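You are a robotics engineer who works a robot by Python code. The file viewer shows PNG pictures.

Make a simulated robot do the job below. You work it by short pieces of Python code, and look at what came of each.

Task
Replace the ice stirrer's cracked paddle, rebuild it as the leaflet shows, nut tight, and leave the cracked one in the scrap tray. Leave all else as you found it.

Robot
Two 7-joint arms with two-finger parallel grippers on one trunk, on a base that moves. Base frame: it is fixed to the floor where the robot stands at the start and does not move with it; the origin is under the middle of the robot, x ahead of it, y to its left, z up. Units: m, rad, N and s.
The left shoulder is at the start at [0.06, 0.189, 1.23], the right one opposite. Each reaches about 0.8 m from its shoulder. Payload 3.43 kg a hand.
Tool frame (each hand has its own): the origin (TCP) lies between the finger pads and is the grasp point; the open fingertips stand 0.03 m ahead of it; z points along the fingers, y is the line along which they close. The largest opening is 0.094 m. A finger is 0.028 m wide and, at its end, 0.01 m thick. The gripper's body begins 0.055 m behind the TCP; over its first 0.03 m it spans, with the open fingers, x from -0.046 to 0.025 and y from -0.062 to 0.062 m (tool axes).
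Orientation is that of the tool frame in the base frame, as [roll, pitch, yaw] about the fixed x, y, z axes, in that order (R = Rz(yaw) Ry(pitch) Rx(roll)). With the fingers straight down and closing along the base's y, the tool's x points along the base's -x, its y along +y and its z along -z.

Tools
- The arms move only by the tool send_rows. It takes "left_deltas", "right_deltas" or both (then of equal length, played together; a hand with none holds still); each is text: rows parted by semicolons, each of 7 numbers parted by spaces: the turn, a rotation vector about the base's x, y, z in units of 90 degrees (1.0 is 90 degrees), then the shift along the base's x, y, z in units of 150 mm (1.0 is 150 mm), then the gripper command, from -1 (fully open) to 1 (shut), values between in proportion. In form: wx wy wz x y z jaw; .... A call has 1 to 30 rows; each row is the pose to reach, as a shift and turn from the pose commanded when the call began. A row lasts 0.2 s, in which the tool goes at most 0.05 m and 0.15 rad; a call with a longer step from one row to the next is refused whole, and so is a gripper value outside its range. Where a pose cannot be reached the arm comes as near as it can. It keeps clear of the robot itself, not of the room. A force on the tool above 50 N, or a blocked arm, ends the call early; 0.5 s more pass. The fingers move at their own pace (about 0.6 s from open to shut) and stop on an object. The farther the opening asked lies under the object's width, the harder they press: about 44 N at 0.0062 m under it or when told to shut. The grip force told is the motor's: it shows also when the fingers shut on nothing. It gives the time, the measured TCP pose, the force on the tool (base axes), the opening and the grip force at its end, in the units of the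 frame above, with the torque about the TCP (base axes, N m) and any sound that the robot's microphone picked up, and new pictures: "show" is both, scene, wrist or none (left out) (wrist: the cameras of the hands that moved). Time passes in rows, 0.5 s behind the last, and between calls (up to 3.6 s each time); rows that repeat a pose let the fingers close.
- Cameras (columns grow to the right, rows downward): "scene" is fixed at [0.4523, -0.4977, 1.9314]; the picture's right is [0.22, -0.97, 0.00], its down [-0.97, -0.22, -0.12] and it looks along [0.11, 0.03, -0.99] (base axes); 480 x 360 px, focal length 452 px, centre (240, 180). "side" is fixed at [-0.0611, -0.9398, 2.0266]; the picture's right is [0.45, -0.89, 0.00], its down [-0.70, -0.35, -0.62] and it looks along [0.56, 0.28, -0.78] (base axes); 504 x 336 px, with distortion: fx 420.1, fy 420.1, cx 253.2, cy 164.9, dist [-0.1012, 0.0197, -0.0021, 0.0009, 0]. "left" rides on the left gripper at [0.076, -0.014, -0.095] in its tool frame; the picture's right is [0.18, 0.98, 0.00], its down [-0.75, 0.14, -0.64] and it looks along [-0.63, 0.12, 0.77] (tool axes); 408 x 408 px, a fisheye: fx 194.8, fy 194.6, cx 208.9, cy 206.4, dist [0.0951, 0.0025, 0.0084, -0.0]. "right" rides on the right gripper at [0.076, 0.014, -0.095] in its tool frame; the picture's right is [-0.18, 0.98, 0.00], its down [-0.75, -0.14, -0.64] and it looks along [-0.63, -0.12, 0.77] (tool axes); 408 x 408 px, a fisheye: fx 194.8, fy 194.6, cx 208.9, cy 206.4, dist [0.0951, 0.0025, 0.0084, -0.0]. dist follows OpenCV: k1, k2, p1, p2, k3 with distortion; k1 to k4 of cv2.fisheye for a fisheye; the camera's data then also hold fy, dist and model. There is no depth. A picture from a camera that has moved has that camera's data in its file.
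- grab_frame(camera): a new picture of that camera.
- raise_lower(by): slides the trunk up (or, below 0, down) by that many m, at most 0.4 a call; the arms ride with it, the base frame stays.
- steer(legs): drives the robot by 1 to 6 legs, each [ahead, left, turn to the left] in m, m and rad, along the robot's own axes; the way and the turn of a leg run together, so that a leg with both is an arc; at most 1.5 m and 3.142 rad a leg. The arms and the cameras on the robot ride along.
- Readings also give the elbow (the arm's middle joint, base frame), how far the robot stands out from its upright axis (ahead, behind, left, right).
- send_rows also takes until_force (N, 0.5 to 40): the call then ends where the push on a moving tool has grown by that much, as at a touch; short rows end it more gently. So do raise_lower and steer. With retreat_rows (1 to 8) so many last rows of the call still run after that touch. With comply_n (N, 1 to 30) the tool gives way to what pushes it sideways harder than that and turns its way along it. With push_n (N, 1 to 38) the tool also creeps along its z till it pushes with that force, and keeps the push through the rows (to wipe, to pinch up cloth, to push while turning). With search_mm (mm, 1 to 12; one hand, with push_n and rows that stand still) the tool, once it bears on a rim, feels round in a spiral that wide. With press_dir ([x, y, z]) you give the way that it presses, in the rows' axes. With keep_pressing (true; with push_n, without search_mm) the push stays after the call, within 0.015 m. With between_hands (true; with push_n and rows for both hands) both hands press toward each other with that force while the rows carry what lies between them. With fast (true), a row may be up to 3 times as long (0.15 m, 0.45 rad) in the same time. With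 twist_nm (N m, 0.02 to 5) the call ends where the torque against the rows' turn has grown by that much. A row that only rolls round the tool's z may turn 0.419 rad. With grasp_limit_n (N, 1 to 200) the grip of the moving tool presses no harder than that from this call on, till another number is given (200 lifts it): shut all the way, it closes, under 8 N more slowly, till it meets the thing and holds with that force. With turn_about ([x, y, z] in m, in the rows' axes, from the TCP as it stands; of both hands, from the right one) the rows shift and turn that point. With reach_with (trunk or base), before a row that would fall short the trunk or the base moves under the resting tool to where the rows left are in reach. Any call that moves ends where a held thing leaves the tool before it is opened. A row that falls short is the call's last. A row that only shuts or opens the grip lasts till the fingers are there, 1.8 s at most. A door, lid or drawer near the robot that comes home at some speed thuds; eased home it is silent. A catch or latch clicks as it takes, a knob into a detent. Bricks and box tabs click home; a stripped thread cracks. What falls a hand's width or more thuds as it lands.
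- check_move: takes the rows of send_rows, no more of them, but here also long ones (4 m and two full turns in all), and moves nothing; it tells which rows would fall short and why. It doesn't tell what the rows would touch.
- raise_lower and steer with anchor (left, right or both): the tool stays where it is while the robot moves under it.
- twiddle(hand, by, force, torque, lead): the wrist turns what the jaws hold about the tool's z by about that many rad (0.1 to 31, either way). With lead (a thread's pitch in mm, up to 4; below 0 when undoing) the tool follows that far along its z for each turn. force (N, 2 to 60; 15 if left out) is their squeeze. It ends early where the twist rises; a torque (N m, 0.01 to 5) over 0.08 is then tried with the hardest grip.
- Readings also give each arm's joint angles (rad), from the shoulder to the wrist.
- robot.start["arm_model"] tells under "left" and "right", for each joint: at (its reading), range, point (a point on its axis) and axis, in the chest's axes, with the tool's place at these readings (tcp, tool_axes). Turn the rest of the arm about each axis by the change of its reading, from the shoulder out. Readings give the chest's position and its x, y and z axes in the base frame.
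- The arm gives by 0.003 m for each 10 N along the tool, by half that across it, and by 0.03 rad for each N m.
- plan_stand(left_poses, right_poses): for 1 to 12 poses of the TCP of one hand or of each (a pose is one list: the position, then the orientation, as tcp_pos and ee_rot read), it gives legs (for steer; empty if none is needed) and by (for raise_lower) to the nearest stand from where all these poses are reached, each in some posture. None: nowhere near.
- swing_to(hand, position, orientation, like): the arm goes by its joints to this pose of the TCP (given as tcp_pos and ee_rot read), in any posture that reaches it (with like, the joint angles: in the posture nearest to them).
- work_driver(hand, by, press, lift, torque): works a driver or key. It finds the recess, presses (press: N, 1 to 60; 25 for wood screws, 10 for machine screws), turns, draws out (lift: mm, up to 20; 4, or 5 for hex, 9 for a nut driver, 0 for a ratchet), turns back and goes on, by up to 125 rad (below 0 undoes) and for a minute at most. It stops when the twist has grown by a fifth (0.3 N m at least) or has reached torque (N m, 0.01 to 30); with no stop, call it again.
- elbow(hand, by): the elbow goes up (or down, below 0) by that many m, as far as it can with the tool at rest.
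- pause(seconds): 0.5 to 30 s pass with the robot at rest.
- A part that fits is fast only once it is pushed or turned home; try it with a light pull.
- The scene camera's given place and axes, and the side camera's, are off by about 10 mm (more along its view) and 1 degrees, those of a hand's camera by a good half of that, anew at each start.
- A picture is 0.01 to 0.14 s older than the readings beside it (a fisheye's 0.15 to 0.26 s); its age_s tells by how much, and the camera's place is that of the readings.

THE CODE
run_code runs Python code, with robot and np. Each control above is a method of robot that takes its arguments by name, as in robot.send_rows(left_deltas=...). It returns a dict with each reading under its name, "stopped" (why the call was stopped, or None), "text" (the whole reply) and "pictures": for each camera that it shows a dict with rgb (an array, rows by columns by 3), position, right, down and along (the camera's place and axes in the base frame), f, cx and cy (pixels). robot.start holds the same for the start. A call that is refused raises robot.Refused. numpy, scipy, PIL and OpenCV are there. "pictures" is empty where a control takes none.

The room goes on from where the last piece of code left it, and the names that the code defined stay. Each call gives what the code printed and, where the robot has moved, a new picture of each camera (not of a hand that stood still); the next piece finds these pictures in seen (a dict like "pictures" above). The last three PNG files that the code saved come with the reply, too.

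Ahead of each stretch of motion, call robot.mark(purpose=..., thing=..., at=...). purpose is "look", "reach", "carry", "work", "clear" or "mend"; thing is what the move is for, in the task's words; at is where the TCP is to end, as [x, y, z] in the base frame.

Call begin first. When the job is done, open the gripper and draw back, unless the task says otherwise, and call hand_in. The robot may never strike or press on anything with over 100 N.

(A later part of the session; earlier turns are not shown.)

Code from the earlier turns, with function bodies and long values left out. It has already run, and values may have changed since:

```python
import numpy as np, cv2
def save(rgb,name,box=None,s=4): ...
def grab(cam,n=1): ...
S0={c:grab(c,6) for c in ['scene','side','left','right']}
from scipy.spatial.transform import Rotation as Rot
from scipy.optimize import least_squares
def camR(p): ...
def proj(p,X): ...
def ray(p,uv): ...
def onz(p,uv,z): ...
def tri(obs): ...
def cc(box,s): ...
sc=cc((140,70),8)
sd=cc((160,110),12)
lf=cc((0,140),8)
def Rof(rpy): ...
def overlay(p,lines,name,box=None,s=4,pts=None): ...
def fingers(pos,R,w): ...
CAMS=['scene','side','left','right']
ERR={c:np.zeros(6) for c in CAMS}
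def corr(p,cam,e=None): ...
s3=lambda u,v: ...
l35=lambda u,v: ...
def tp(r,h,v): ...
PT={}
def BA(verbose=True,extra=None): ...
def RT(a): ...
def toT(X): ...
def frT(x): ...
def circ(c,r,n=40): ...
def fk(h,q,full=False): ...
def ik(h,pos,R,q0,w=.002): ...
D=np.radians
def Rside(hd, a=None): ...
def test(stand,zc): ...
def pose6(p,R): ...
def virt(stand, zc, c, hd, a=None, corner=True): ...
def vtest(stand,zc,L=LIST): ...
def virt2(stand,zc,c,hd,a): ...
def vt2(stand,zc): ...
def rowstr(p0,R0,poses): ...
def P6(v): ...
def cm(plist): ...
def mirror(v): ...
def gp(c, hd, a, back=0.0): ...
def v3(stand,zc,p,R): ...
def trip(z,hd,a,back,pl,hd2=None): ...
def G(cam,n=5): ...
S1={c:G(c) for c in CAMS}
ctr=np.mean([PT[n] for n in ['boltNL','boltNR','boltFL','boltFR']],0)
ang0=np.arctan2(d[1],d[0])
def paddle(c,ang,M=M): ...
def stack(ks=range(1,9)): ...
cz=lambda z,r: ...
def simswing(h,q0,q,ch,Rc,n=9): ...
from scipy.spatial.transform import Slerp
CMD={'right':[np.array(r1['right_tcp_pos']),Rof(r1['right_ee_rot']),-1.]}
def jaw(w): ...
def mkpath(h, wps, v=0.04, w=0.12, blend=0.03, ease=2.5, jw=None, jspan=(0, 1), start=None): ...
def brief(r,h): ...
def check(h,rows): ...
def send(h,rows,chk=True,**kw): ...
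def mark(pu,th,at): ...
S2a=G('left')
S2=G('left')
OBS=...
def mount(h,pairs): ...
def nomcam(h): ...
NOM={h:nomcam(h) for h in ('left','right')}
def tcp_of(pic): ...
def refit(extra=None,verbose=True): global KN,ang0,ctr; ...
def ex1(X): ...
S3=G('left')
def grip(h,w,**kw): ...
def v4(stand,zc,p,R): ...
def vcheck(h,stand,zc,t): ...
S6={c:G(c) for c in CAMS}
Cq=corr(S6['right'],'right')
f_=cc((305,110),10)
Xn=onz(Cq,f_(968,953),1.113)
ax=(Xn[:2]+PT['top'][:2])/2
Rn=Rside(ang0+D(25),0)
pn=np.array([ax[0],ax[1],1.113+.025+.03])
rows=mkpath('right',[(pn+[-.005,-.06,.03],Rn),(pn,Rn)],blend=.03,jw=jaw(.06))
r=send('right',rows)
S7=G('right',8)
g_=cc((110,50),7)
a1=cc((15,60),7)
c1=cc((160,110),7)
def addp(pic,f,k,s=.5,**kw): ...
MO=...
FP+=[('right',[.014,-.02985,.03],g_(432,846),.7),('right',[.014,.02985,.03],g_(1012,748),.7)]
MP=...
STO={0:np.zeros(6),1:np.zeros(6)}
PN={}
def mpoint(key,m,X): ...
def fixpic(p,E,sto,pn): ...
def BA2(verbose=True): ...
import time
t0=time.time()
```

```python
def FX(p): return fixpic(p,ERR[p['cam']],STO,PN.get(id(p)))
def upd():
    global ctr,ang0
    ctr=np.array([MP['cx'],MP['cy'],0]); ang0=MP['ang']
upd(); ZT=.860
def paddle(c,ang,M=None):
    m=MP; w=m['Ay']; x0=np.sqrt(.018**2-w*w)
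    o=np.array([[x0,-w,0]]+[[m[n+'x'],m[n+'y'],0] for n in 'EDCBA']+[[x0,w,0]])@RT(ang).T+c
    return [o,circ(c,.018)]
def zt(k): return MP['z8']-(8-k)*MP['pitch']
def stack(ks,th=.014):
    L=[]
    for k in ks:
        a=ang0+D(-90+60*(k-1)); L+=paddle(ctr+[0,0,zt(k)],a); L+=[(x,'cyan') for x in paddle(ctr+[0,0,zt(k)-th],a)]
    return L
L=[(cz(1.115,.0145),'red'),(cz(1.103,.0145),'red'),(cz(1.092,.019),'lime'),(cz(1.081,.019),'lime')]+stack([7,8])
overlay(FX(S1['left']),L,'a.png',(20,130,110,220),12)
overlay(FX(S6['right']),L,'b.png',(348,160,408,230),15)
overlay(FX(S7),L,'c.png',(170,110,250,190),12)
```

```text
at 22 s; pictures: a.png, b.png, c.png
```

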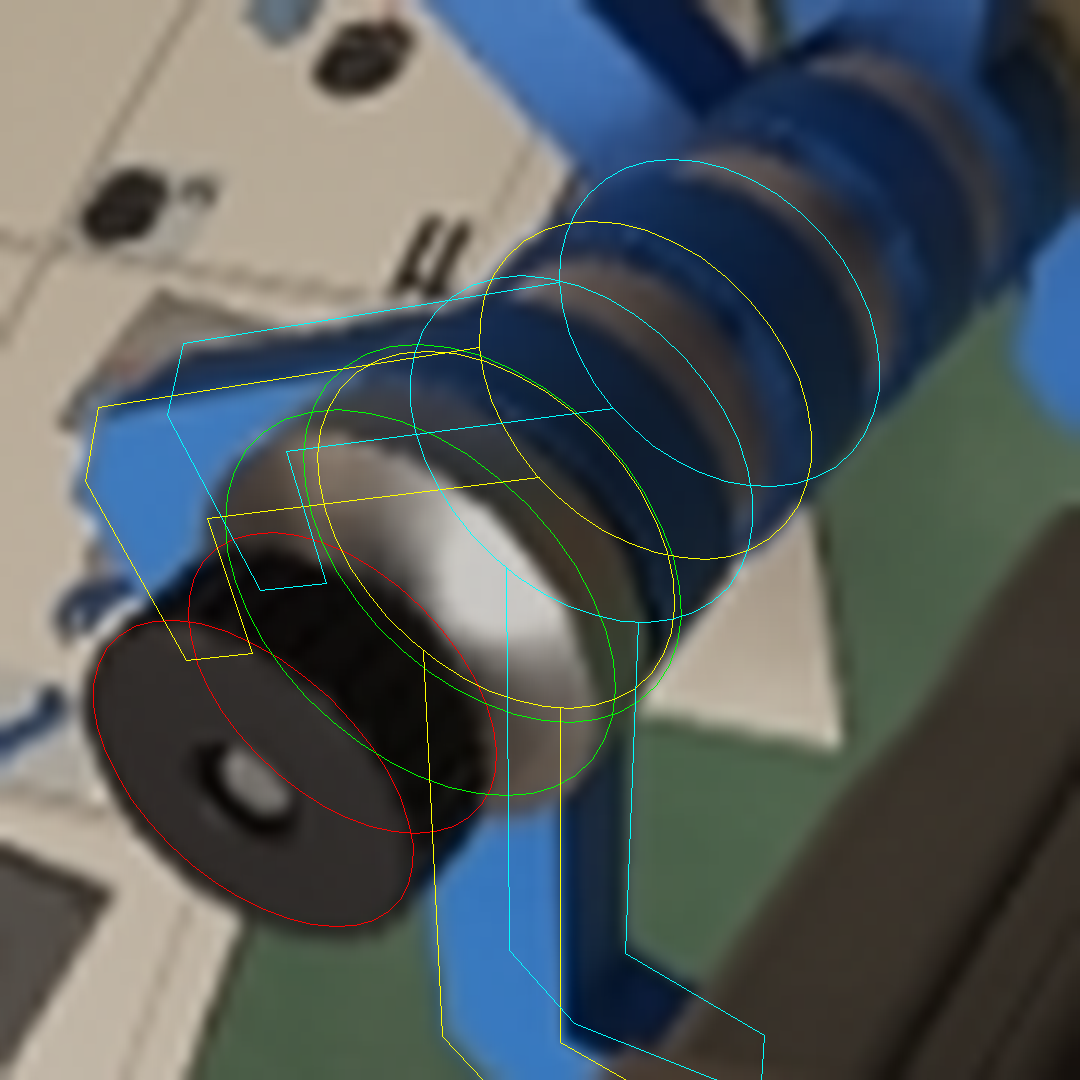

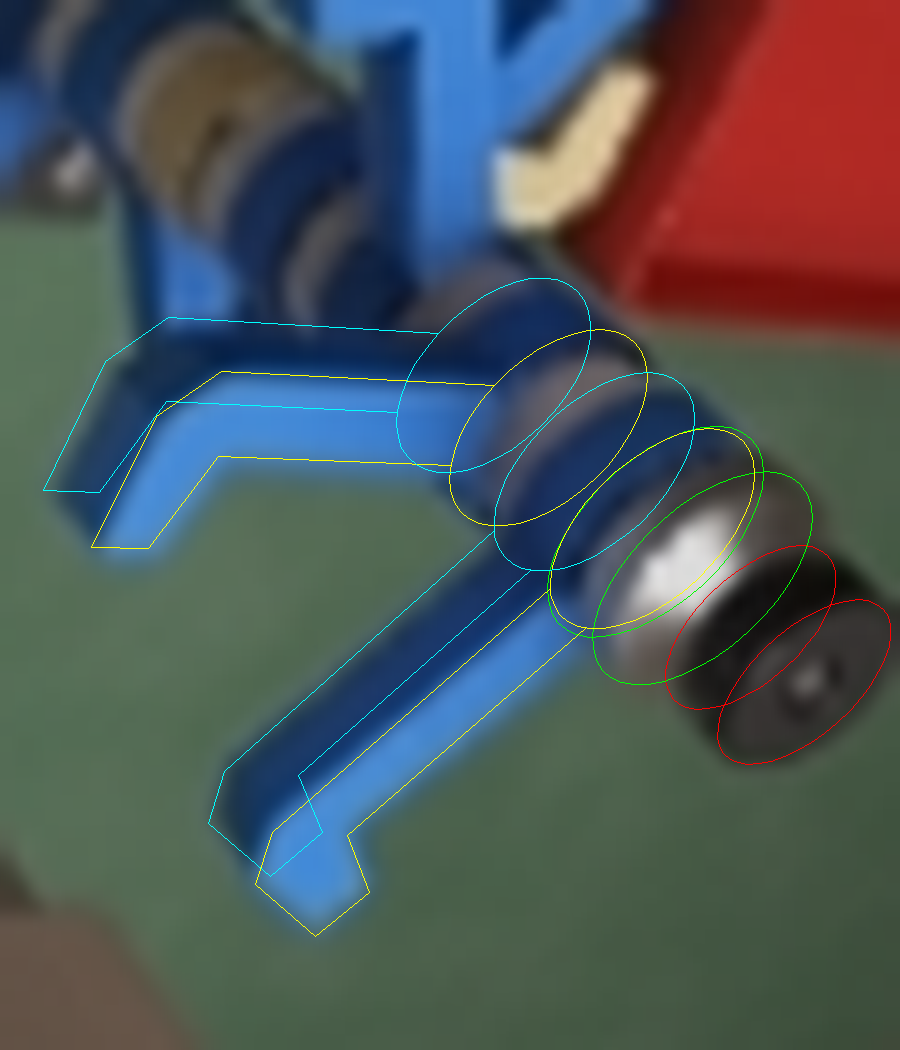

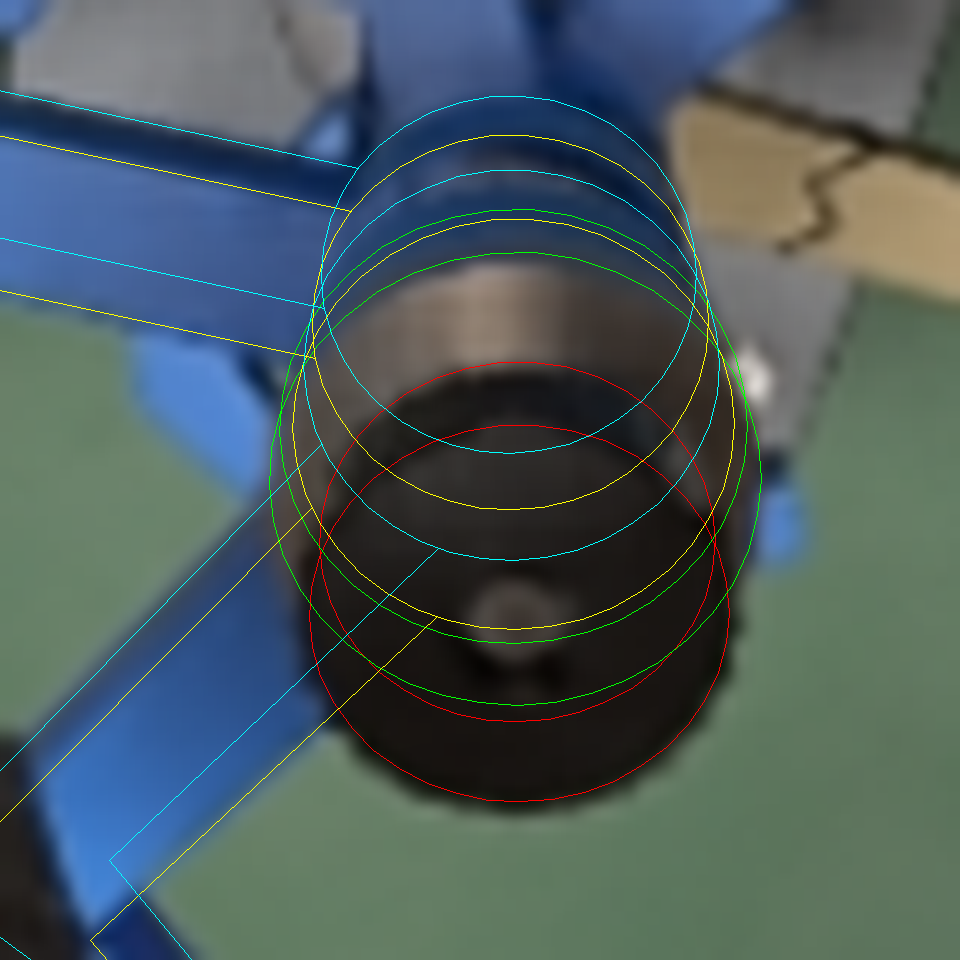

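```python
def truepose(p):
    # tool pose in the model frame, from a picture's data and its fitted noise
    q=fixpic(p,np.zeros(6),STO,PN.get(id(p))); return tcp_of(q)
pt,Rt_=truepose(S7); OFF={'right':pt-pn}; print(OFF,Rot.from_matrix(Rt_@Rn.T).as_rotvec())
gn=ctr+[0,0,1.1055+.03]-OFF['right']
mark('reach','nut',gn)
r=send('right',mkpath('right',[(gn,Rn)],v=.015,ease=1.5,jw=jaw(.042)))
S8=G('right',8); S8['stand']=2; print(tcp_of(S8)[0]-gn)
L=[(cz(1.1155,.015),'red'),(cz(1.104,.015),'red')]+stack([7,6,5,4])[::4]
overlay(FX(S8),L+fingers(*tcp_of(S8),.042),'a.png',(150,120,290,240),8)
```

```text
{'right': array([ 0.0007,  0.    , -0.0002])} [0.0007 0.0029 0.0023]
right t 23.6 stop None | dpos [ 0.2 -1.3 -0.9] drot [0.006 0.006 0.002] F [-0.4, 0.2, 0.9] M [0.04, 0.04, 0.04] w 0.0417 0.1 q [-0.374, 0.529, 0.284, 1.562, 0.012, 0.766, 0.106] ch [0.1921, -0.5281, 1.2891]
    ["right joints allow a turn about the tool's z of: [2.793, -3.142]"]
[ 0.0004 -0.0015 -0.0018]
at 24 s; pictures: scene, right, side, a.png
```

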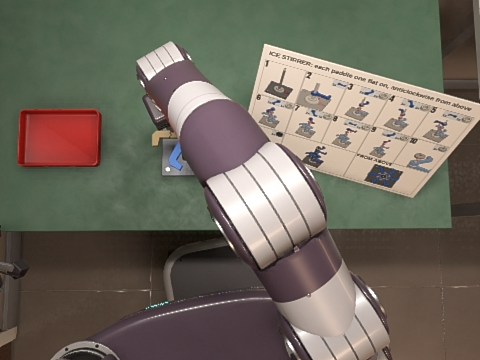

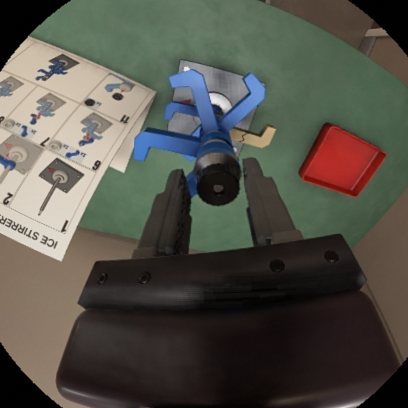

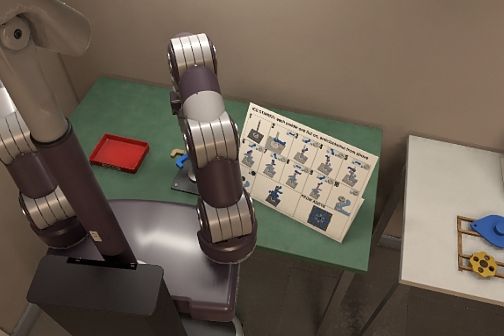

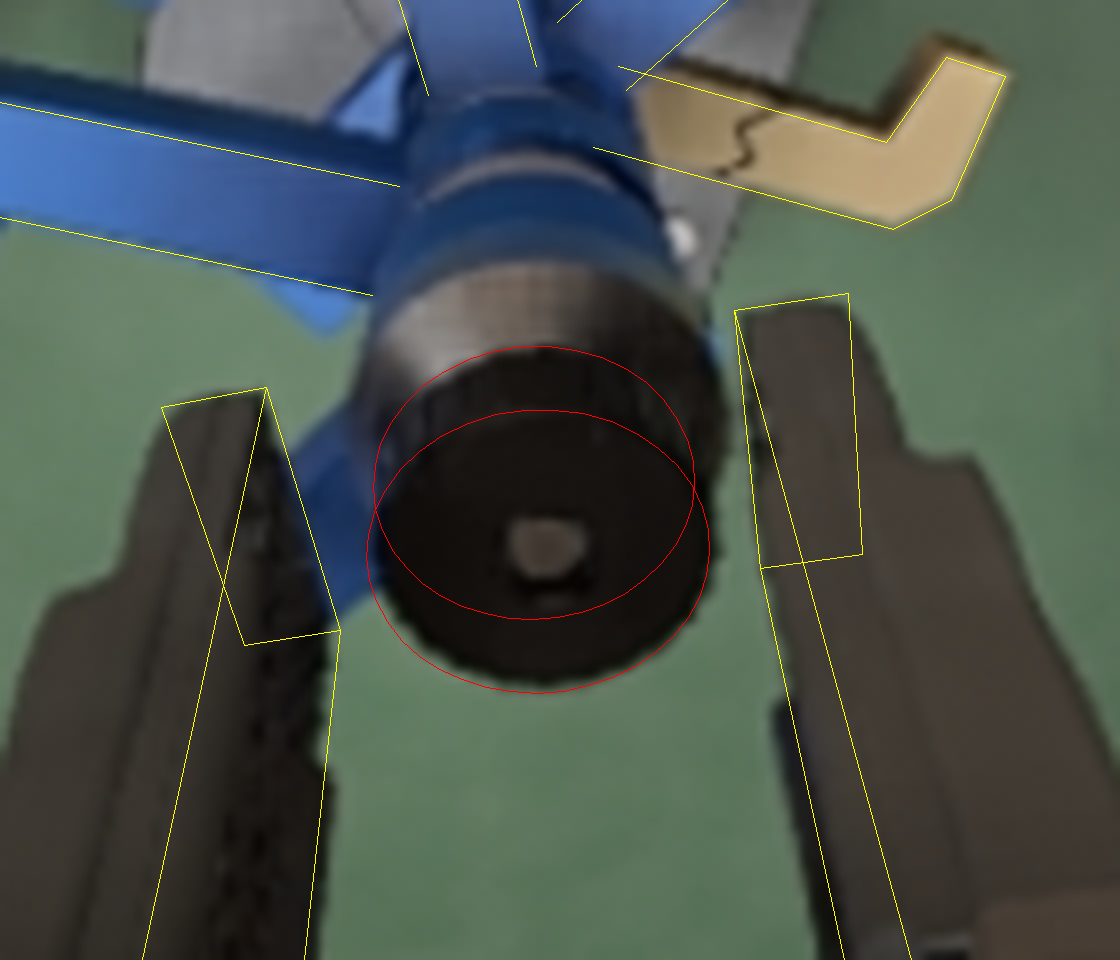

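```python
def intool(h,uv,plane_n,plane_d):
    q=corr(NOM[h],h); d=ray(q,uv); t=(plane_d-np.dot(plane_n,q['position']))/np.dot(plane_n,d); return q['position']+t*d
p8_,R8_=tcp_of(S8); nt=intool('right',cc((150,120),8)(547,548),[0,0,1],p8_[2]-1.1155); print(nt, p8_+R8_@nt, ctr)
gn2=gn+R8_@[nt[0],nt[1],0]+[0,0,.001]; print(gn2-gn)
mark('work','nut',gn2)
r=send('right',[(gn2,Rn,jaw(.036)),(gn2,Rn,jaw(.027)),(gn2,Rn,jaw(.027)),(gn2,Rn,jaw(.027))],chk=False)
S9=G('right',8); S9['stand']=2; print(tcp_of(S9)[0]-gn2,tcp_of(S9)[0])
overlay(FX(S9),L+fingers(*tcp_of(S9),r['right_gripper_width']),'a.png',(150,120,290,240),8)
```

```text
[-0.      0.0018  0.0185] [ 0.6279 -0.3764  1.1155] [ 0.6294 -0.3764  0.    ]
[-0.001   0.0014  0.001 ]
right t 24.5 stop None | dpos [ 0.7 -1.8 -1.8] drot [ 0.003 -0.     0.002] F [-0.9, -0.6, -0.5] M [-0.03, -0.01, -0.03] w 0.0281 4.0 q [-0.379, 0.525, 0.284, 1.566, 0.005, 0.759, 0.117] ch [0.192, -0.528, 1.289]
    ['left_mean force: [-0.37, -0.16, -0.41]', 'right_mean force: [-0.39, -0.79, 0.24]', "right joints allow a turn about the tool's z of: [2.793, -3.142]"]
[-0.0003 -0.003  -0.0022] [ 0.6273 -0.378   1.1346]
at 25 s; pictures: scene, right, side, a.png
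```

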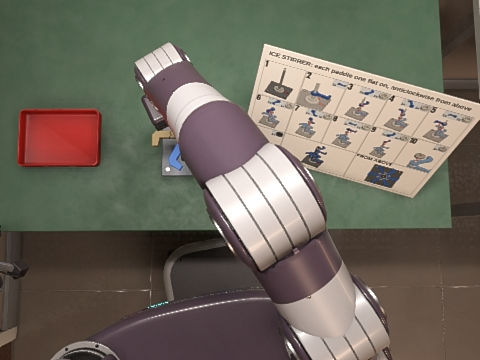

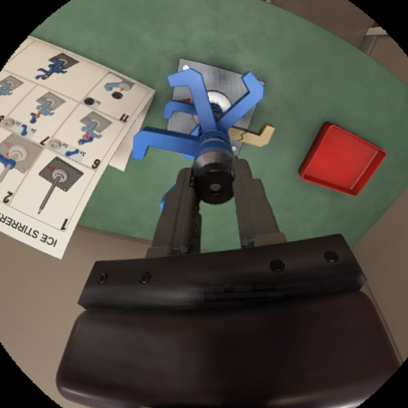

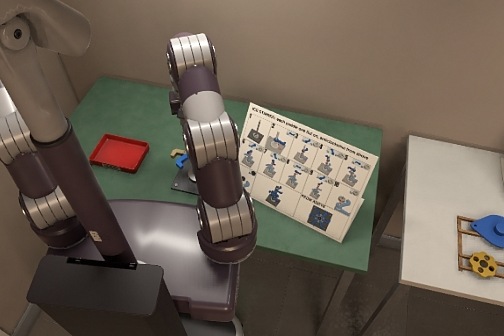

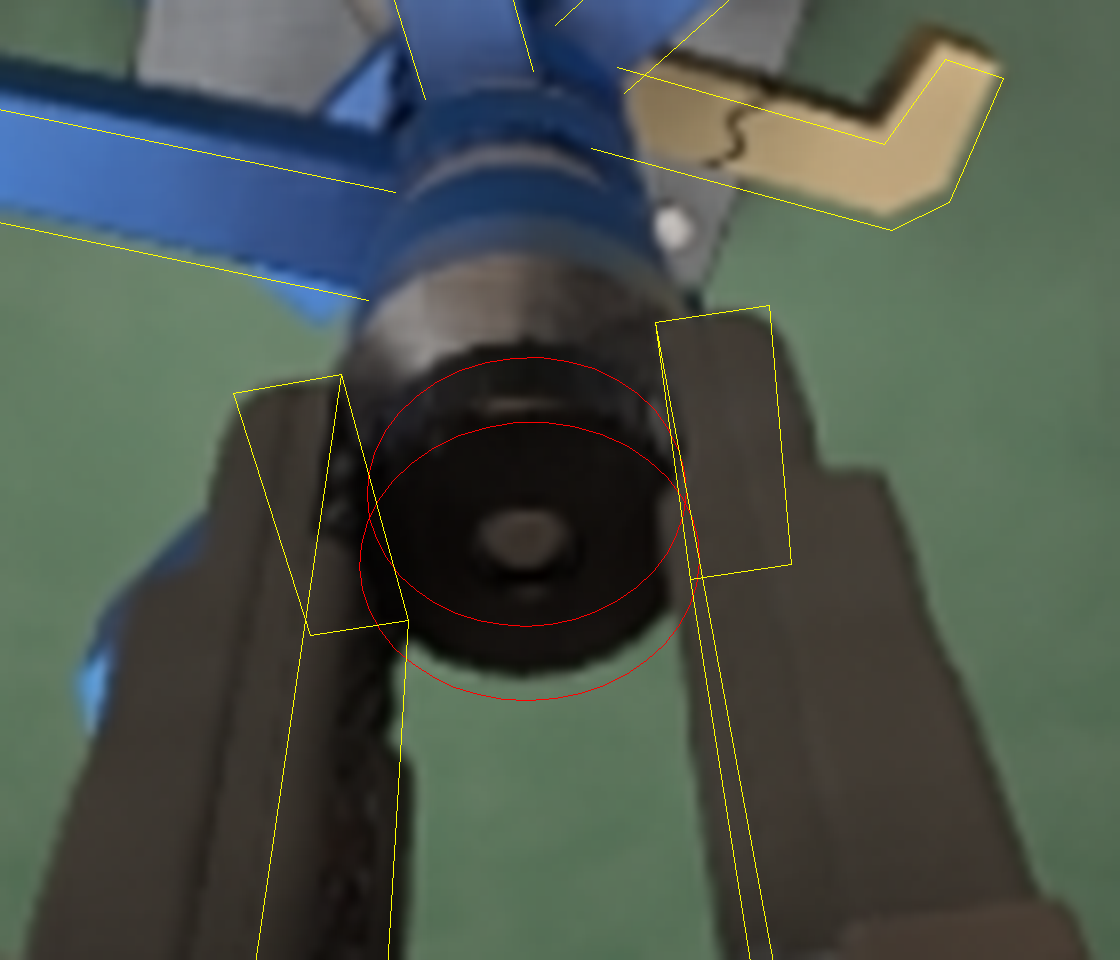

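```python
print(intool('right',cc((150,120),8)(524,540),[0,0,1],.0195))
mark('work','nut',gn2+[0,0,.003])
r=robot.twiddle(hand='right',by=-12.6,force=15,torque=1.5,lead=-1.25); print(r['text'])
S10=G('right',8); S10['stand']=2; print(tcp_of(S10)[0]-gn2, Rot.from_matrix(tcp_of(S10)[1]@Rn.T).as_rotvec())
overlay(FX(S10),L+fingers(*tcp_of(S10),r['right_gripper_width']),'a.png',(150,120,290,240),8)
```

```text
[ 0.0005 -0.0001  0.0195]
clock: 81.7
left_tcp_pos: [0.3762, -0.0343, 1.0919]
left_ee_rot: [3.141, 0.783, -2.178]
left_force: [-0.8, -0.2, -1.0]
left_mean force: [0.42, -0.01, -0.5]
left_moment: [-0.02, 0.03, 0.0]
left_gripper_width: 0.0343
left_finger_force: 35.4
left_joint angles: [0.585, 0.353, 0.557, 2.309, -0.014, -0.862, -0.002]
left_elbow: [0.2865, -0.1651, 1.5088]
right_tcp_pos: [0.6281, -0.3785, 1.1386]
right_ee_rot: [3.138, 0.007, -2.444]
right_force: [0.2, -0.1, -1.0]
right_mean force: [0.28, -0.32, -0.05]
right_moment: [0.02, 0.03, 0.02]
right_gripper_width: 0.0435
right_finger_force: 0.0
right_joint angles: [-0.38, 0.461, 0.398, 1.489, 0.005, 0.784, 0.075]
right_elbow: [0.473, -0.5325, 1.509]
trunk travel left (down, up): [-0.862, 0.128]
robot x, y, heading: [0.1905, -0.5299, 0.39]
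stands out: [0.513, 0.257, 0.427, 0.273]
chest position: [0.1921, -0.528, 1.2891]
chest axes: [[0.9232, 0.3843, -0.0015], [-0.3843, 0.9232, -0.001], [0.001, 0.0015, 1.0]]
fingers rolled: -12.601
strokes: 6
[ 0.0008 -0.0009  0.0023] [ 0.0092 -0.0043  0.0466]
at 82 s; pictures: scene, right, side, a.png
```

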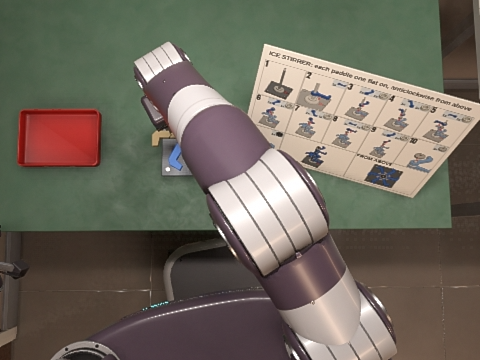

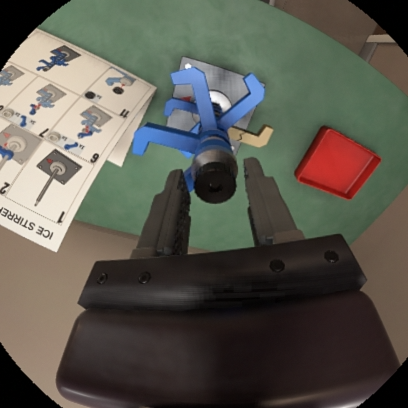

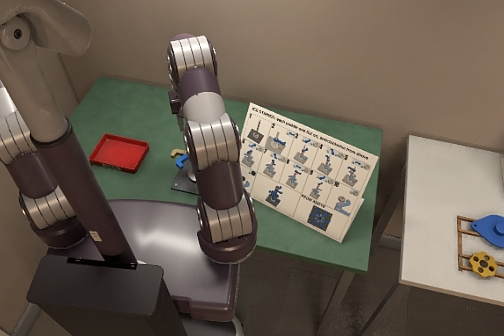

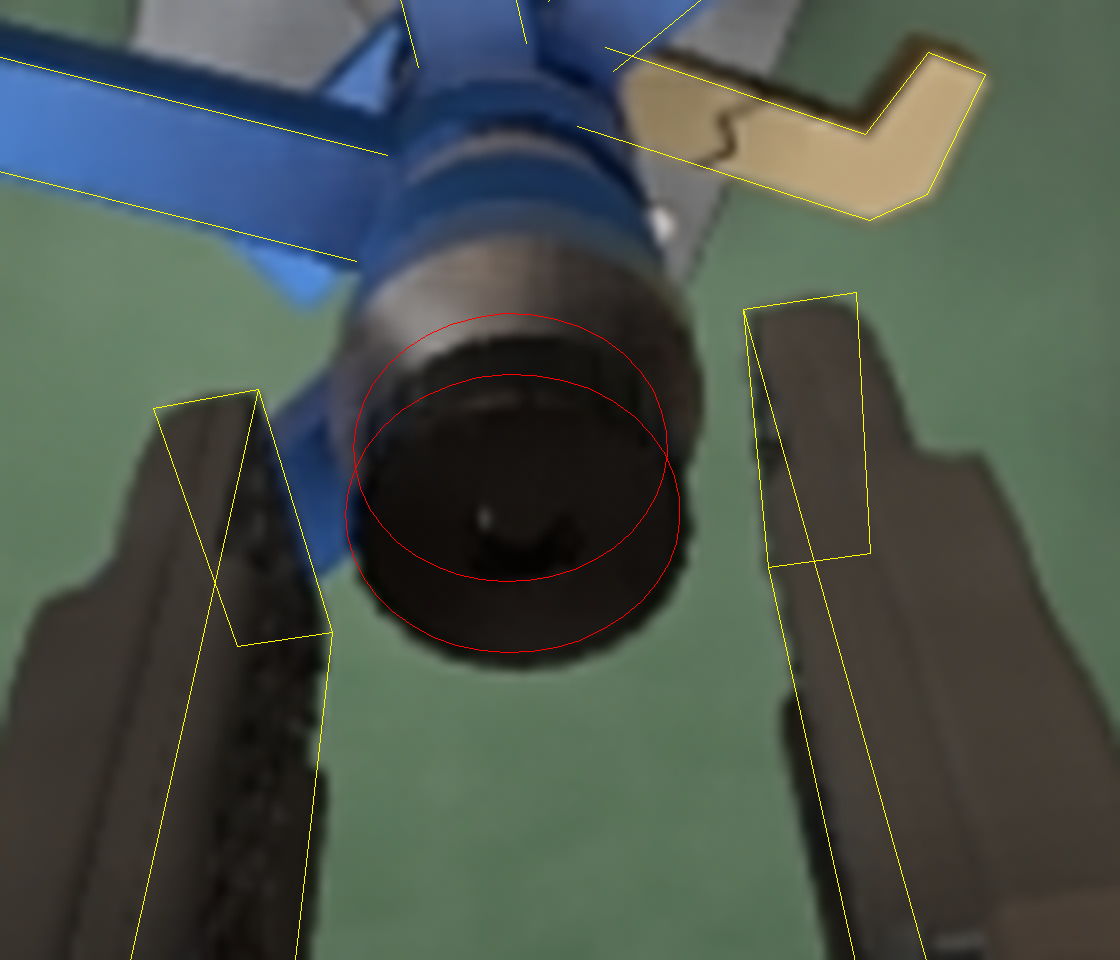

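```python
mark('work','nut',gn2+[0,0,.009])
r=robot.twiddle(hand='right',by=-31,force=15,lead=-1.25); print('\n'.join(l for l in r['text'].split('\n') if not l.startswith('left')))
S11=G('right',8); S11['stand']=2; print(tcp_of(S11)[0]-gn2, Rot.from_matrix(tcp_of(S11)[1]@Rn.T).as_rotvec())
overlay(FX(S11),L+fingers(*tcp_of(S11),r['right_gripper_width']),'a.png',(150,120,290,240),8)
```

```text
clock: 139.1
right_tcp_pos: [0.6273, -0.3771, 1.146]
right_ee_rot: [3.136, 0.008, 0.2]
right_force: [0.9, 0.2, 0.6]
right_moment: [0.02, -0.02, -0.02]
right_gripper_width: 0.0274
right_finger_force: 12.3
right_joint angles: [-0.384, 0.438, 0.428, 1.447, 0.0, 0.836, -2.564]
right_elbow: [0.4704, -0.5325, 1.5118]
trunk travel left (down, up): [-0.862, 0.128]
robot x, y, heading: [0.1905, -0.5299, 0.39]
stands out: [0.564, 0.257, 0.427, 0.273]
chest position: [0.1921, -0.528, 1.2891]
chest axes: [[0.9232, 0.3843, -0.0015], [-0.3843, 0.9232, -0.001], [0.001, 0.0015, 1.0]]
fingers rolled: -15.184
strokes: 6
stopped: it has come off its thread and is still held
[-0.     -0.0013  0.0098] [0.0049 0.0111 2.6931]
at 139 s; pictures: scene, right, side, a.png
```

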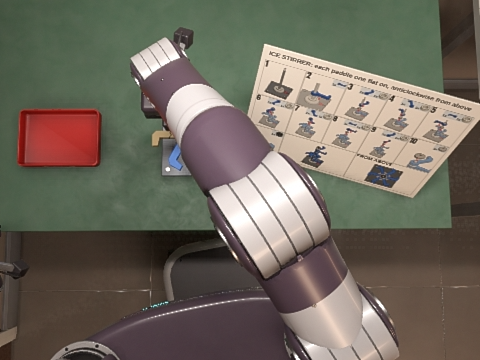

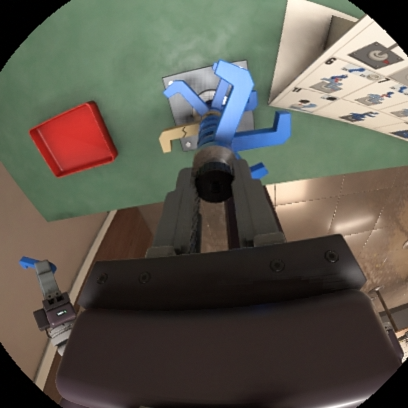

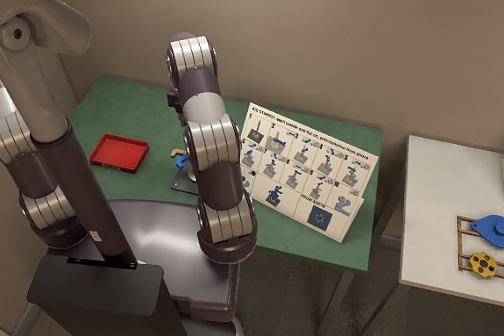

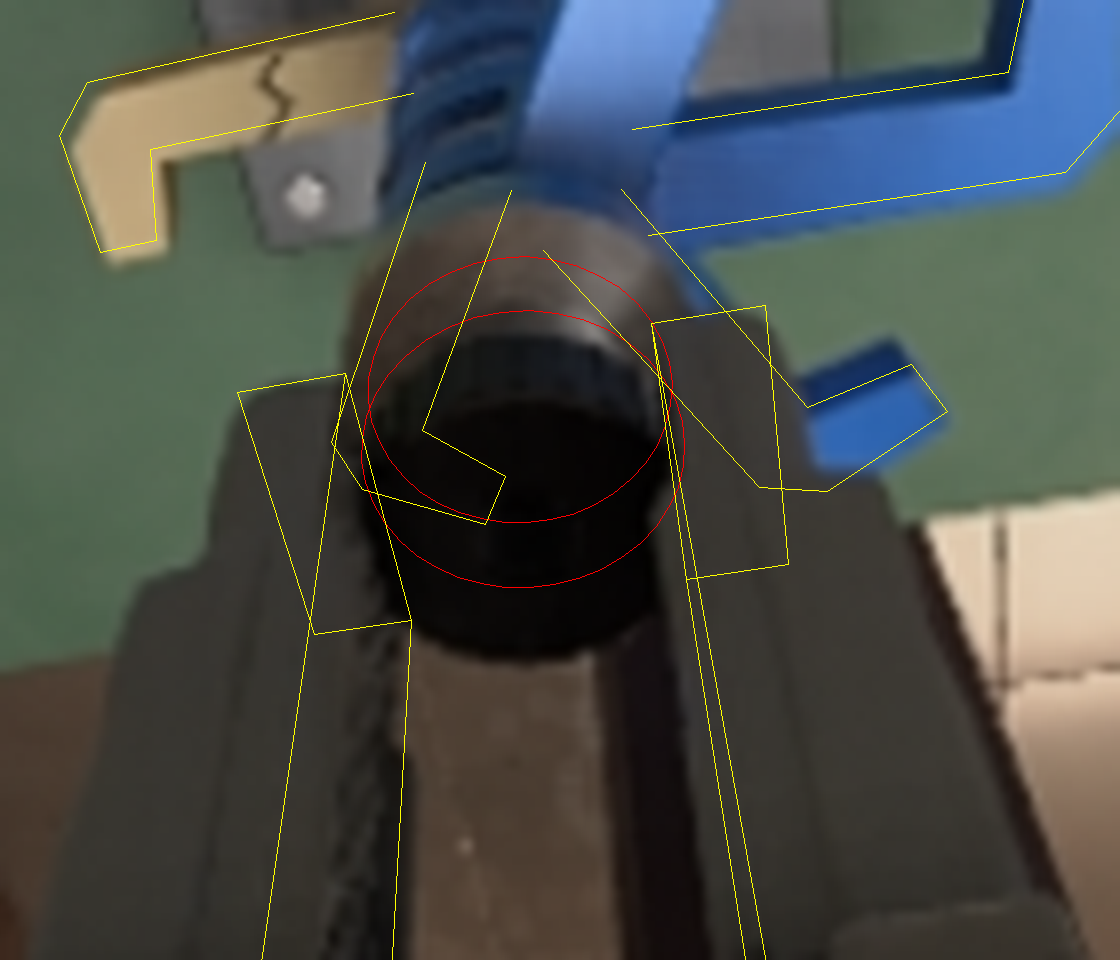

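```python
r11=r
def mpts(keys): return [mpoint(k,MP,PT) for k in keys]
allk=[(k,n) for k in range(1,9) for n in 'ABCDE']
overlay(FX(S11),[],'a.png',(150,50,300,190),9,pts=mpts([(k,n) for k in(8,7,4,3) for n in 'ABCDE']+['boltFL','boltNL','cornFL','cornFR','cornNL','leafBL','leafBack']))
overlay(FX(S10),[],'b.png',(100,50,290,190),8,pts=mpts([(k,n) for k in(7,6,5,4,1) for n in 'ABCDE']+['boltNR','cornNR','cornNL','leafBL','leafBack','leaf11nut']))
```

```text
at 139 s; pictures: a.png, b.png
```

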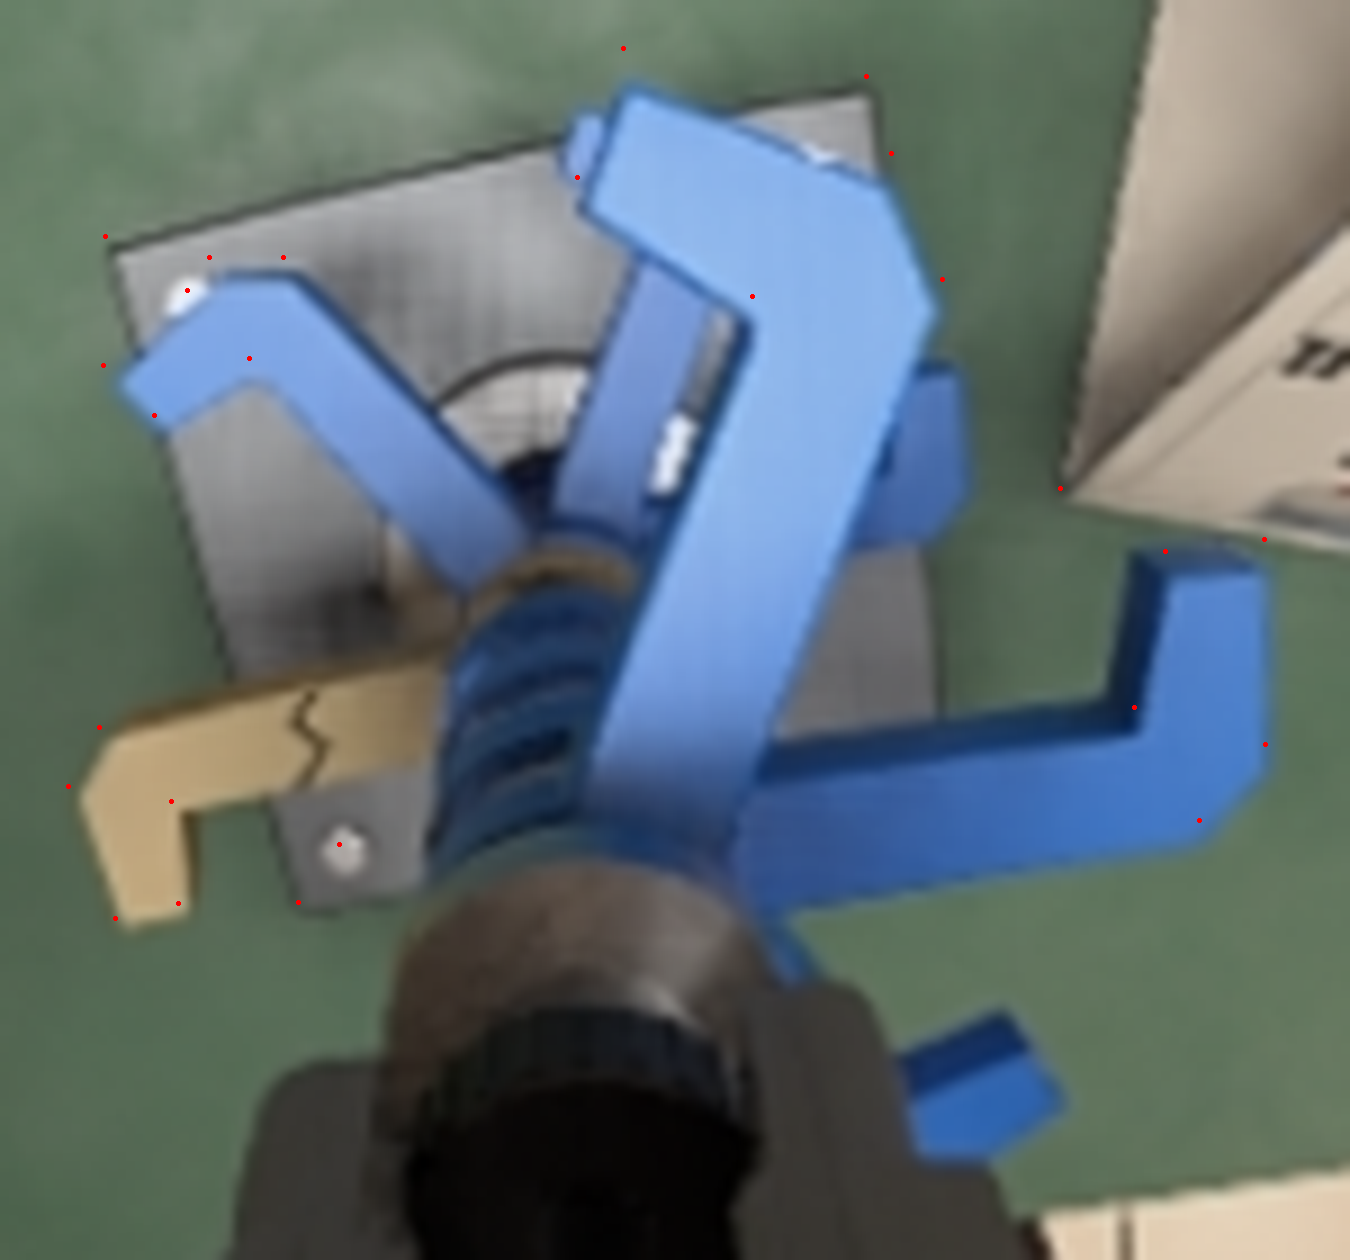

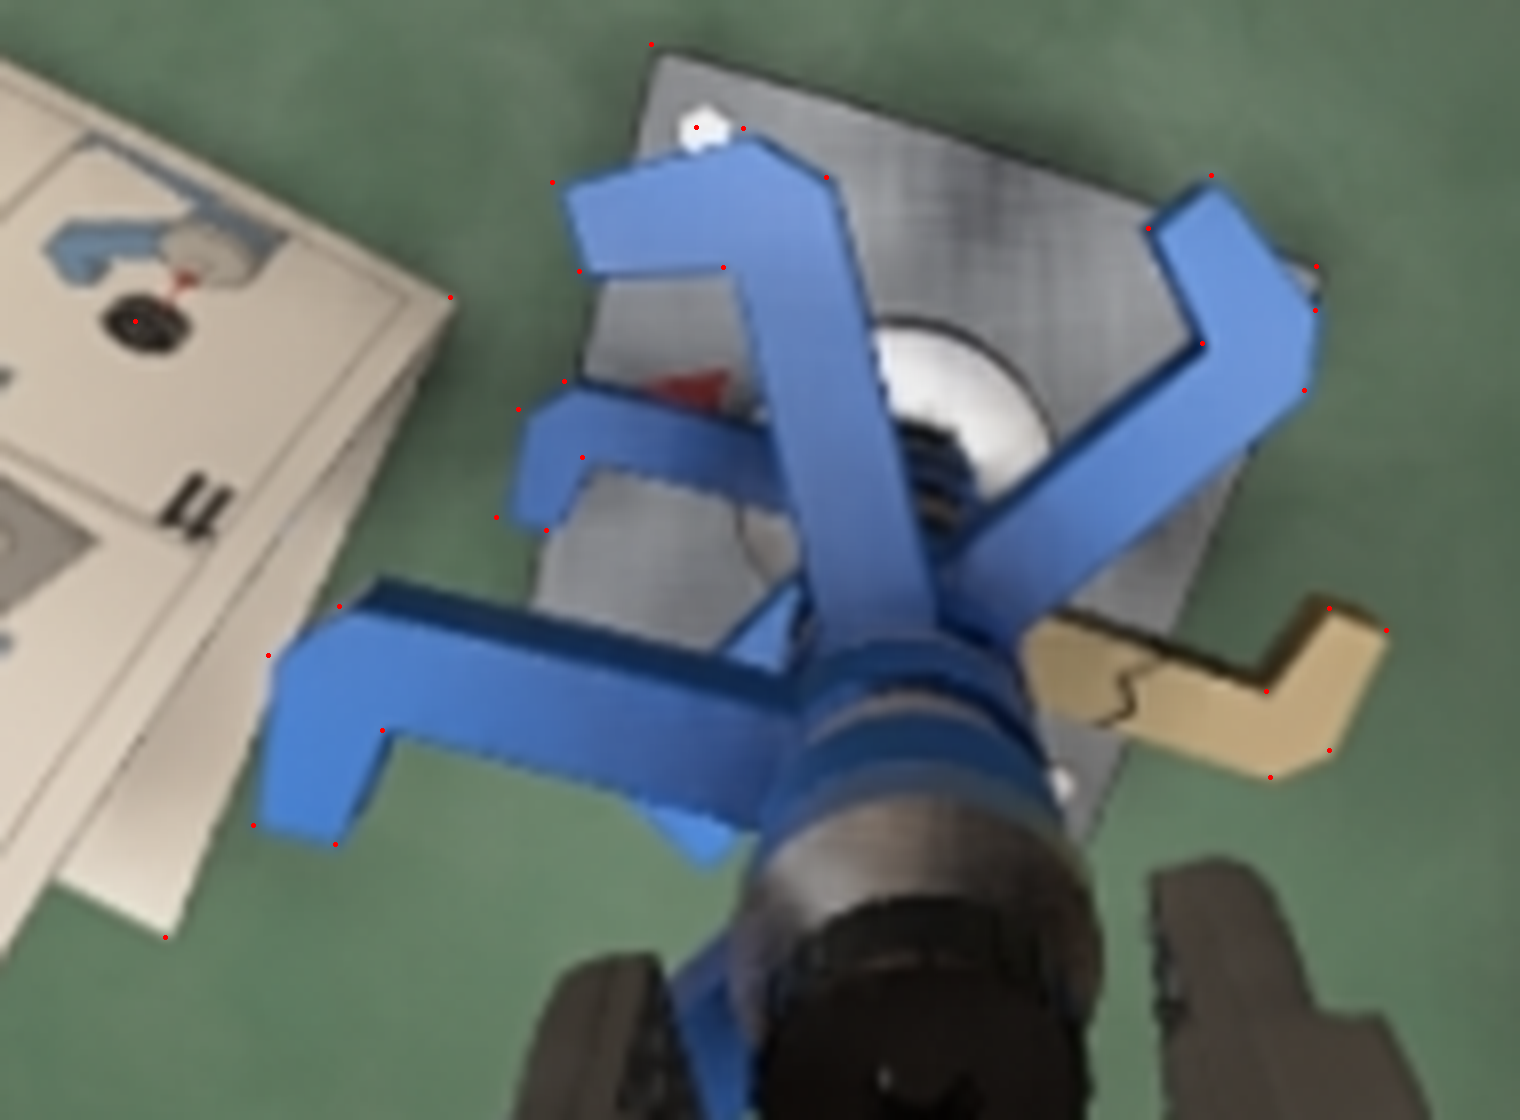

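```python
h_=cc((150,50),9); i_=cc((100,50),8)
addp(S11,h_,8,.4,A=(752,322),B=(588,207),C=(632,88),D=(886,186),E=(938,312))
addp(S11,h_,7,.4,A=(1142,735),B=(1172,578),C=(1270,567),D=(1270,772),E=(1204,845))
addp(S11,h_,4,.4,A=(183,812),B=(190,914),C=(127,928),D=(81,798),E=(112,743))
addp(S11,h_,3,.5,A=(260,378),B=(165,433),C=(117,385),D=(222,279),E=(295,279))
addp(S11,h_,1,.6,C=(963,376),D=(972,505),E=(932,541))
addp(S11,h_,6,.6,A=(910,1100),B=(1029,1050),C=(1068,1103))
for k,uv in [('boltFL',(190,299)),('boltNL',(345,852)),('cornFL',(110,253)),('cornFR',(872,94)),('cornNL',(303,915)),('leafBL',(1064,495))]: MO.append((k,S11,h_(*uv),.4))
addp(S10,i_,6,.4,A=(735,273),B=(590,277),C=(565,193),D=(752,140),E=(832,187))
addp(S10,i_,5,.4,A=(1207,347),B=(1156,236),C=(1217,185),D=(1320,317),E=(1309,396))
addp(S10,i_,4,.4,A=(1272,696),B=(1333,614),C=(1391,637),D=(1334,755),E=(1275,782))
addp(S10,i_,7,.4,A=(392,733),B=(342,848),C=(258,830),D=(276,662),E=(348,614))
addp(S10,i_,1,.6,A=(592,466),B=(555,536),C=(508,524))
for k,uv in [('boltNR',(704,130)),('cornNR',(661,51)),('cornNL',(1324,271)),('leafBL',(458,305)),('leaf11nut',(146,324)),('leafBack',(174,940))]: MO.append((k,S10,i_(*uv),.4))
import inspect
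PSIG=np.array([.0009,.0009,.0009,.0025,.0025,.0025])
def BA2(verbose=True):
    free=sorted({o[0] for o in MO if not isinstance(o[0],tuple) and o[0][:4] not in('bolt','corn') and o[0]!='top'})
    pics=list({id(o[1]):o[1] for o in MO}.values()); hp=[p for p in pics if 'stand' in p]; mk=list(MP)
    for n in free:
        if n not in PT: PT[n]=tri([(corr(o[1],o[1]['cam']),o[2]) for o in MO if o[0]==n])[0]
    x0=np.concatenate([ERR[c] for c in CAMS]+[STO[0],STO[1]]+[PN.get(id(p),np.zeros(6)) for p in hp]+[PT[n] for n in free]+[[MP[k] for k in mk]])
    byp={id(p):[o for o in MO if o[1] is p] for p in pics}
    def un(x):
        E={c:x[6*i:6*i+6] for i,c in enumerate(CAMS)}; sto={0:x[24:30],1:x[30:36]}; i0=36; pn={id(p):x[i0+6*i:i0+6*i+6] for i,p in enumerate(hp)}; i0+=6*len(hp)
        X={n:x[i0+3*i:i0+3*i+3] for i,n in enumerate(free)}; i0+=3*len(free); return E,sto,pn,X,dict(zip(mk,x[i0:]))
    def f(x,rep=False):
        E,sto,pn,X,m=un(x); r=[]; mc={}
        for p in pics:
            os_=byp[id(p)]
            for o in os_:
                if o[0] not in mc: mc[o[0]]=mpoint(o[0],m,X)
            d=proj(fixpic(p,E[p['cam']],sto,pn.get(id(p))),[mc[o[0]] for o in os_])-[o[2] for o in os_]; s=np.array([o[3] for o in os_])[:,None]; r+=list((d/s).ravel())
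            if rep:
                for o,dd in zip(os_,d):
                    if np.abs(dd).max()>2.5*o[3]: print(o[0],p['cam'],p.get('stand'),dd)
        for h in('left','right'):
            F=[x for x in FP if x[0]==h]; r+=list(((proj(corr(NOM[h],h,E[h]),[x[1] for x in F])-[x[2] for x in F])/np.array([x[3] for x in F])[:,None]).ravel())
        for c in CAMS:
            k=1 if c in('scene','side') else .55
            r+=list(E[c][:3]/(k*np.array([.007,.007,.012])))+list(E[c][3:]/(k*.015))
        for s in sto.values(): r+=list(s/[.002,.002,.001,.001,.001,.002])
        for s in pn.values(): r+=list(s/PSIG)
        r+=[m['y%d'%k]/.01 for k in range(1,9)]+[(m['Ay']+m['Ey'])/.0003]
        r+=[(X['tabFL'][2]-X['tabNL'][2])/.001,(X['tabNR'][2]-X['tabNL'][2])/.001,(X['spare'][2]-.014-X['tabNL'][2])/.001,(X['spIn'][2]-X['spare'][2])/.0003,(X['spHk'][2]-X['spare'][2])/.0003,(X['leafBL'][2]-X['leafBR'][2])/.001]
        return np.array(r)
    s=least_squares(f,x0,loss='soft_l1',x_scale=.01,max_nfev=25); f(s.x,verbose)
    E,sto,pn,X,m=un(s.x); sd_=un(np.sqrt(np.diag(np.linalg.inv(s.jac.T@s.jac))))
    ERR.update(E); STO.update(sto); PN.update(pn); PT.update(X); MP.update(m); upd()
    if verbose:
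        print({k:'%.4f(%.1f)'%(m[k],sd_[4][k]*1000) for k in mk}); print(ERR); print(STO); print('table',X['tabNL'],s.cost)
BA2()
for nm,p in [('S7',S7),('S10',S10),('S11',S11)]:
    pt,Rt_=truepose(p); print(nm,pt,Rt_[:,2],PN[id(p)])
print(pn,gn2)
```

```text
(8, 'A') right 2 [-0.6275  1.6655]
boltNR right 2 [0.2034 1.2509]
(4, 'C') left 1 [-1.4767  0.4296]
{'cx': '0.6286(0.7)', 'cy': '-0.3768(0.7)', 'ang': '0.2120(2.9)', 'zb': '0.8708(1.5)', 'zc': '0.8657(1.5)', 'hb': '0.0601(0.3)', 'hc': '0.0739(0.3)', 'z8': '1.0813(1.0)', 'pitch': '0.0255(0.2)', 'ztop': '1.1152(1.0)', 'Ax': '0.0631(0.3)', 'Ay': '0.0071(0.2)', 'Bx': '0.0672(0.3)', 'By': '0.0238(0.2)', 'Cx': '0.0779(0.3)', 'Cy': '0.0237(0.3)', 'Dx': '0.0778(0.3)', 'Dy': '0.0009(0.3)', 'Ex': '0.0701(0.3)', 'Ey': '-0.0069(0.2)', 'y1': '-0.0020(5.5)', 'y2': '-0.0000(10.0)', 'y3': '0.0030(5.2)', 'y4': '0.0083(3.8)', 'y5': '0.0044(3.7)', 'y6': '0.0011(3.6)', 'y7': '0.0035(3.7)', 'y8': '0.0059(4.6)'}
{'scene': array([ 0.0005, -0.0001,  0.0239,  0.0112, -0.025 , -0.0202]), 'side': array([-0.0005,  0.0032,  0.0071,  0.0017,  0.0016,  0.0055]), 'left': array([ 0.0067,  0.0004, -0.0053,  0.001 ,  0.0114, -0.0078]), 'right': array([-0.0036, -0.0005,  0.0016, -0.0059,  0.0085,  0.0024])}
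{0: array([ 0.0002,  0.0004,  0.0011, -0.0001,  0.0002, -0.0005]), 1: array([-0.0019, -0.    ,  0.0007,  0.0001, -0.    ,  0.0012])}
table [0.3084 0.1658 0.8596] 104.83193819812777
S7 [ 0.632  -0.3735  1.1667] [-0.0032  0.0006 -1.    ] [-0.0003  0.001  -0.0012  0.0002  0.0008 -0.0002]
S10 [ 0.6278 -0.3767  1.1386] [ 0.0039  0.0053 -1.    ] [-0.0006 -0.0004 -0.0003 -0.004   0.0002 -0.0009]
S11 [ 0.6288 -0.3757  1.1467] [-0.0042 -0.0069 -1.    ] [ 0.0011  0.0006  0.0003  0.0001 -0.001  -0.0001]
[ 0.6314 -0.3735  1.168 ] [ 0.6276 -0.375   1.1368]
at 139 s; pictures: none, as the robot has not moved
```

```python
pt,Rt_=truepose(S11); Rr=Rof(r11['right_ee_rot'])
Ravg=Rot.from_matrix([Rt_,Rr]).mean().as_matrix()
CMD['right']=[pt.copy(),Ravg,jaw(.024)]
Rn=Rside(ang0+D(25),0)
PL={'nut':frT([-.13,-.315,0]),'cap':frT([-.13,-.25,0])}
def Rmix(R0,R1,f): return Slerp([0,1],Rot.from_matrix([R0,R1]))(f).as_matrix()
p_end=PL['nut']+[0,0,ZT+.03+.012]
rows=mkpath('right',[(pt+[0,0,.012],Ravg,.012),(pt+[0,0,.03],Rmix(Ravg,Rn,.04),.02),(frT([-.13,-.2,1.15]),Rmix(Ravg,Rn,.55)),(PL['nut']+[0,0,1.0],Rmix(Ravg,Rn,.97)),(p_end,Rn)],blend=[.004,.014,.07,.05],w=.14,ease=2)
print(len(rows)); mark('carry','nut',p_end-[0,0,.012])
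r=send('right',rows)
S12=G('right',6); S12['stand']=2; print(tcp_of(S12)[0]-p_end)
save(S12['rgb'],'a.png',(150,120,290,240),8)
```

```text
25
right t 144.8 stop None | dpos [-1.  -0.8 -0.1] drot [-0.002 -0.004  0.002] F [0.0, 0.0, -1.0] M [0.0, 0.02, -0.01] w 0.0271 21.5 q [0.527, 0.632, 0.979, 1.665, -0.009, -0.14, -0.777] ch [0.1926, -0.5305, 1.2926]
    ["right joints allow a turn about the tool's z of: [6.283, -2.094]"]
[-0.0014 -0.0017  0.0005]
at 145 s; pictures: scene, right, side, a.png
```

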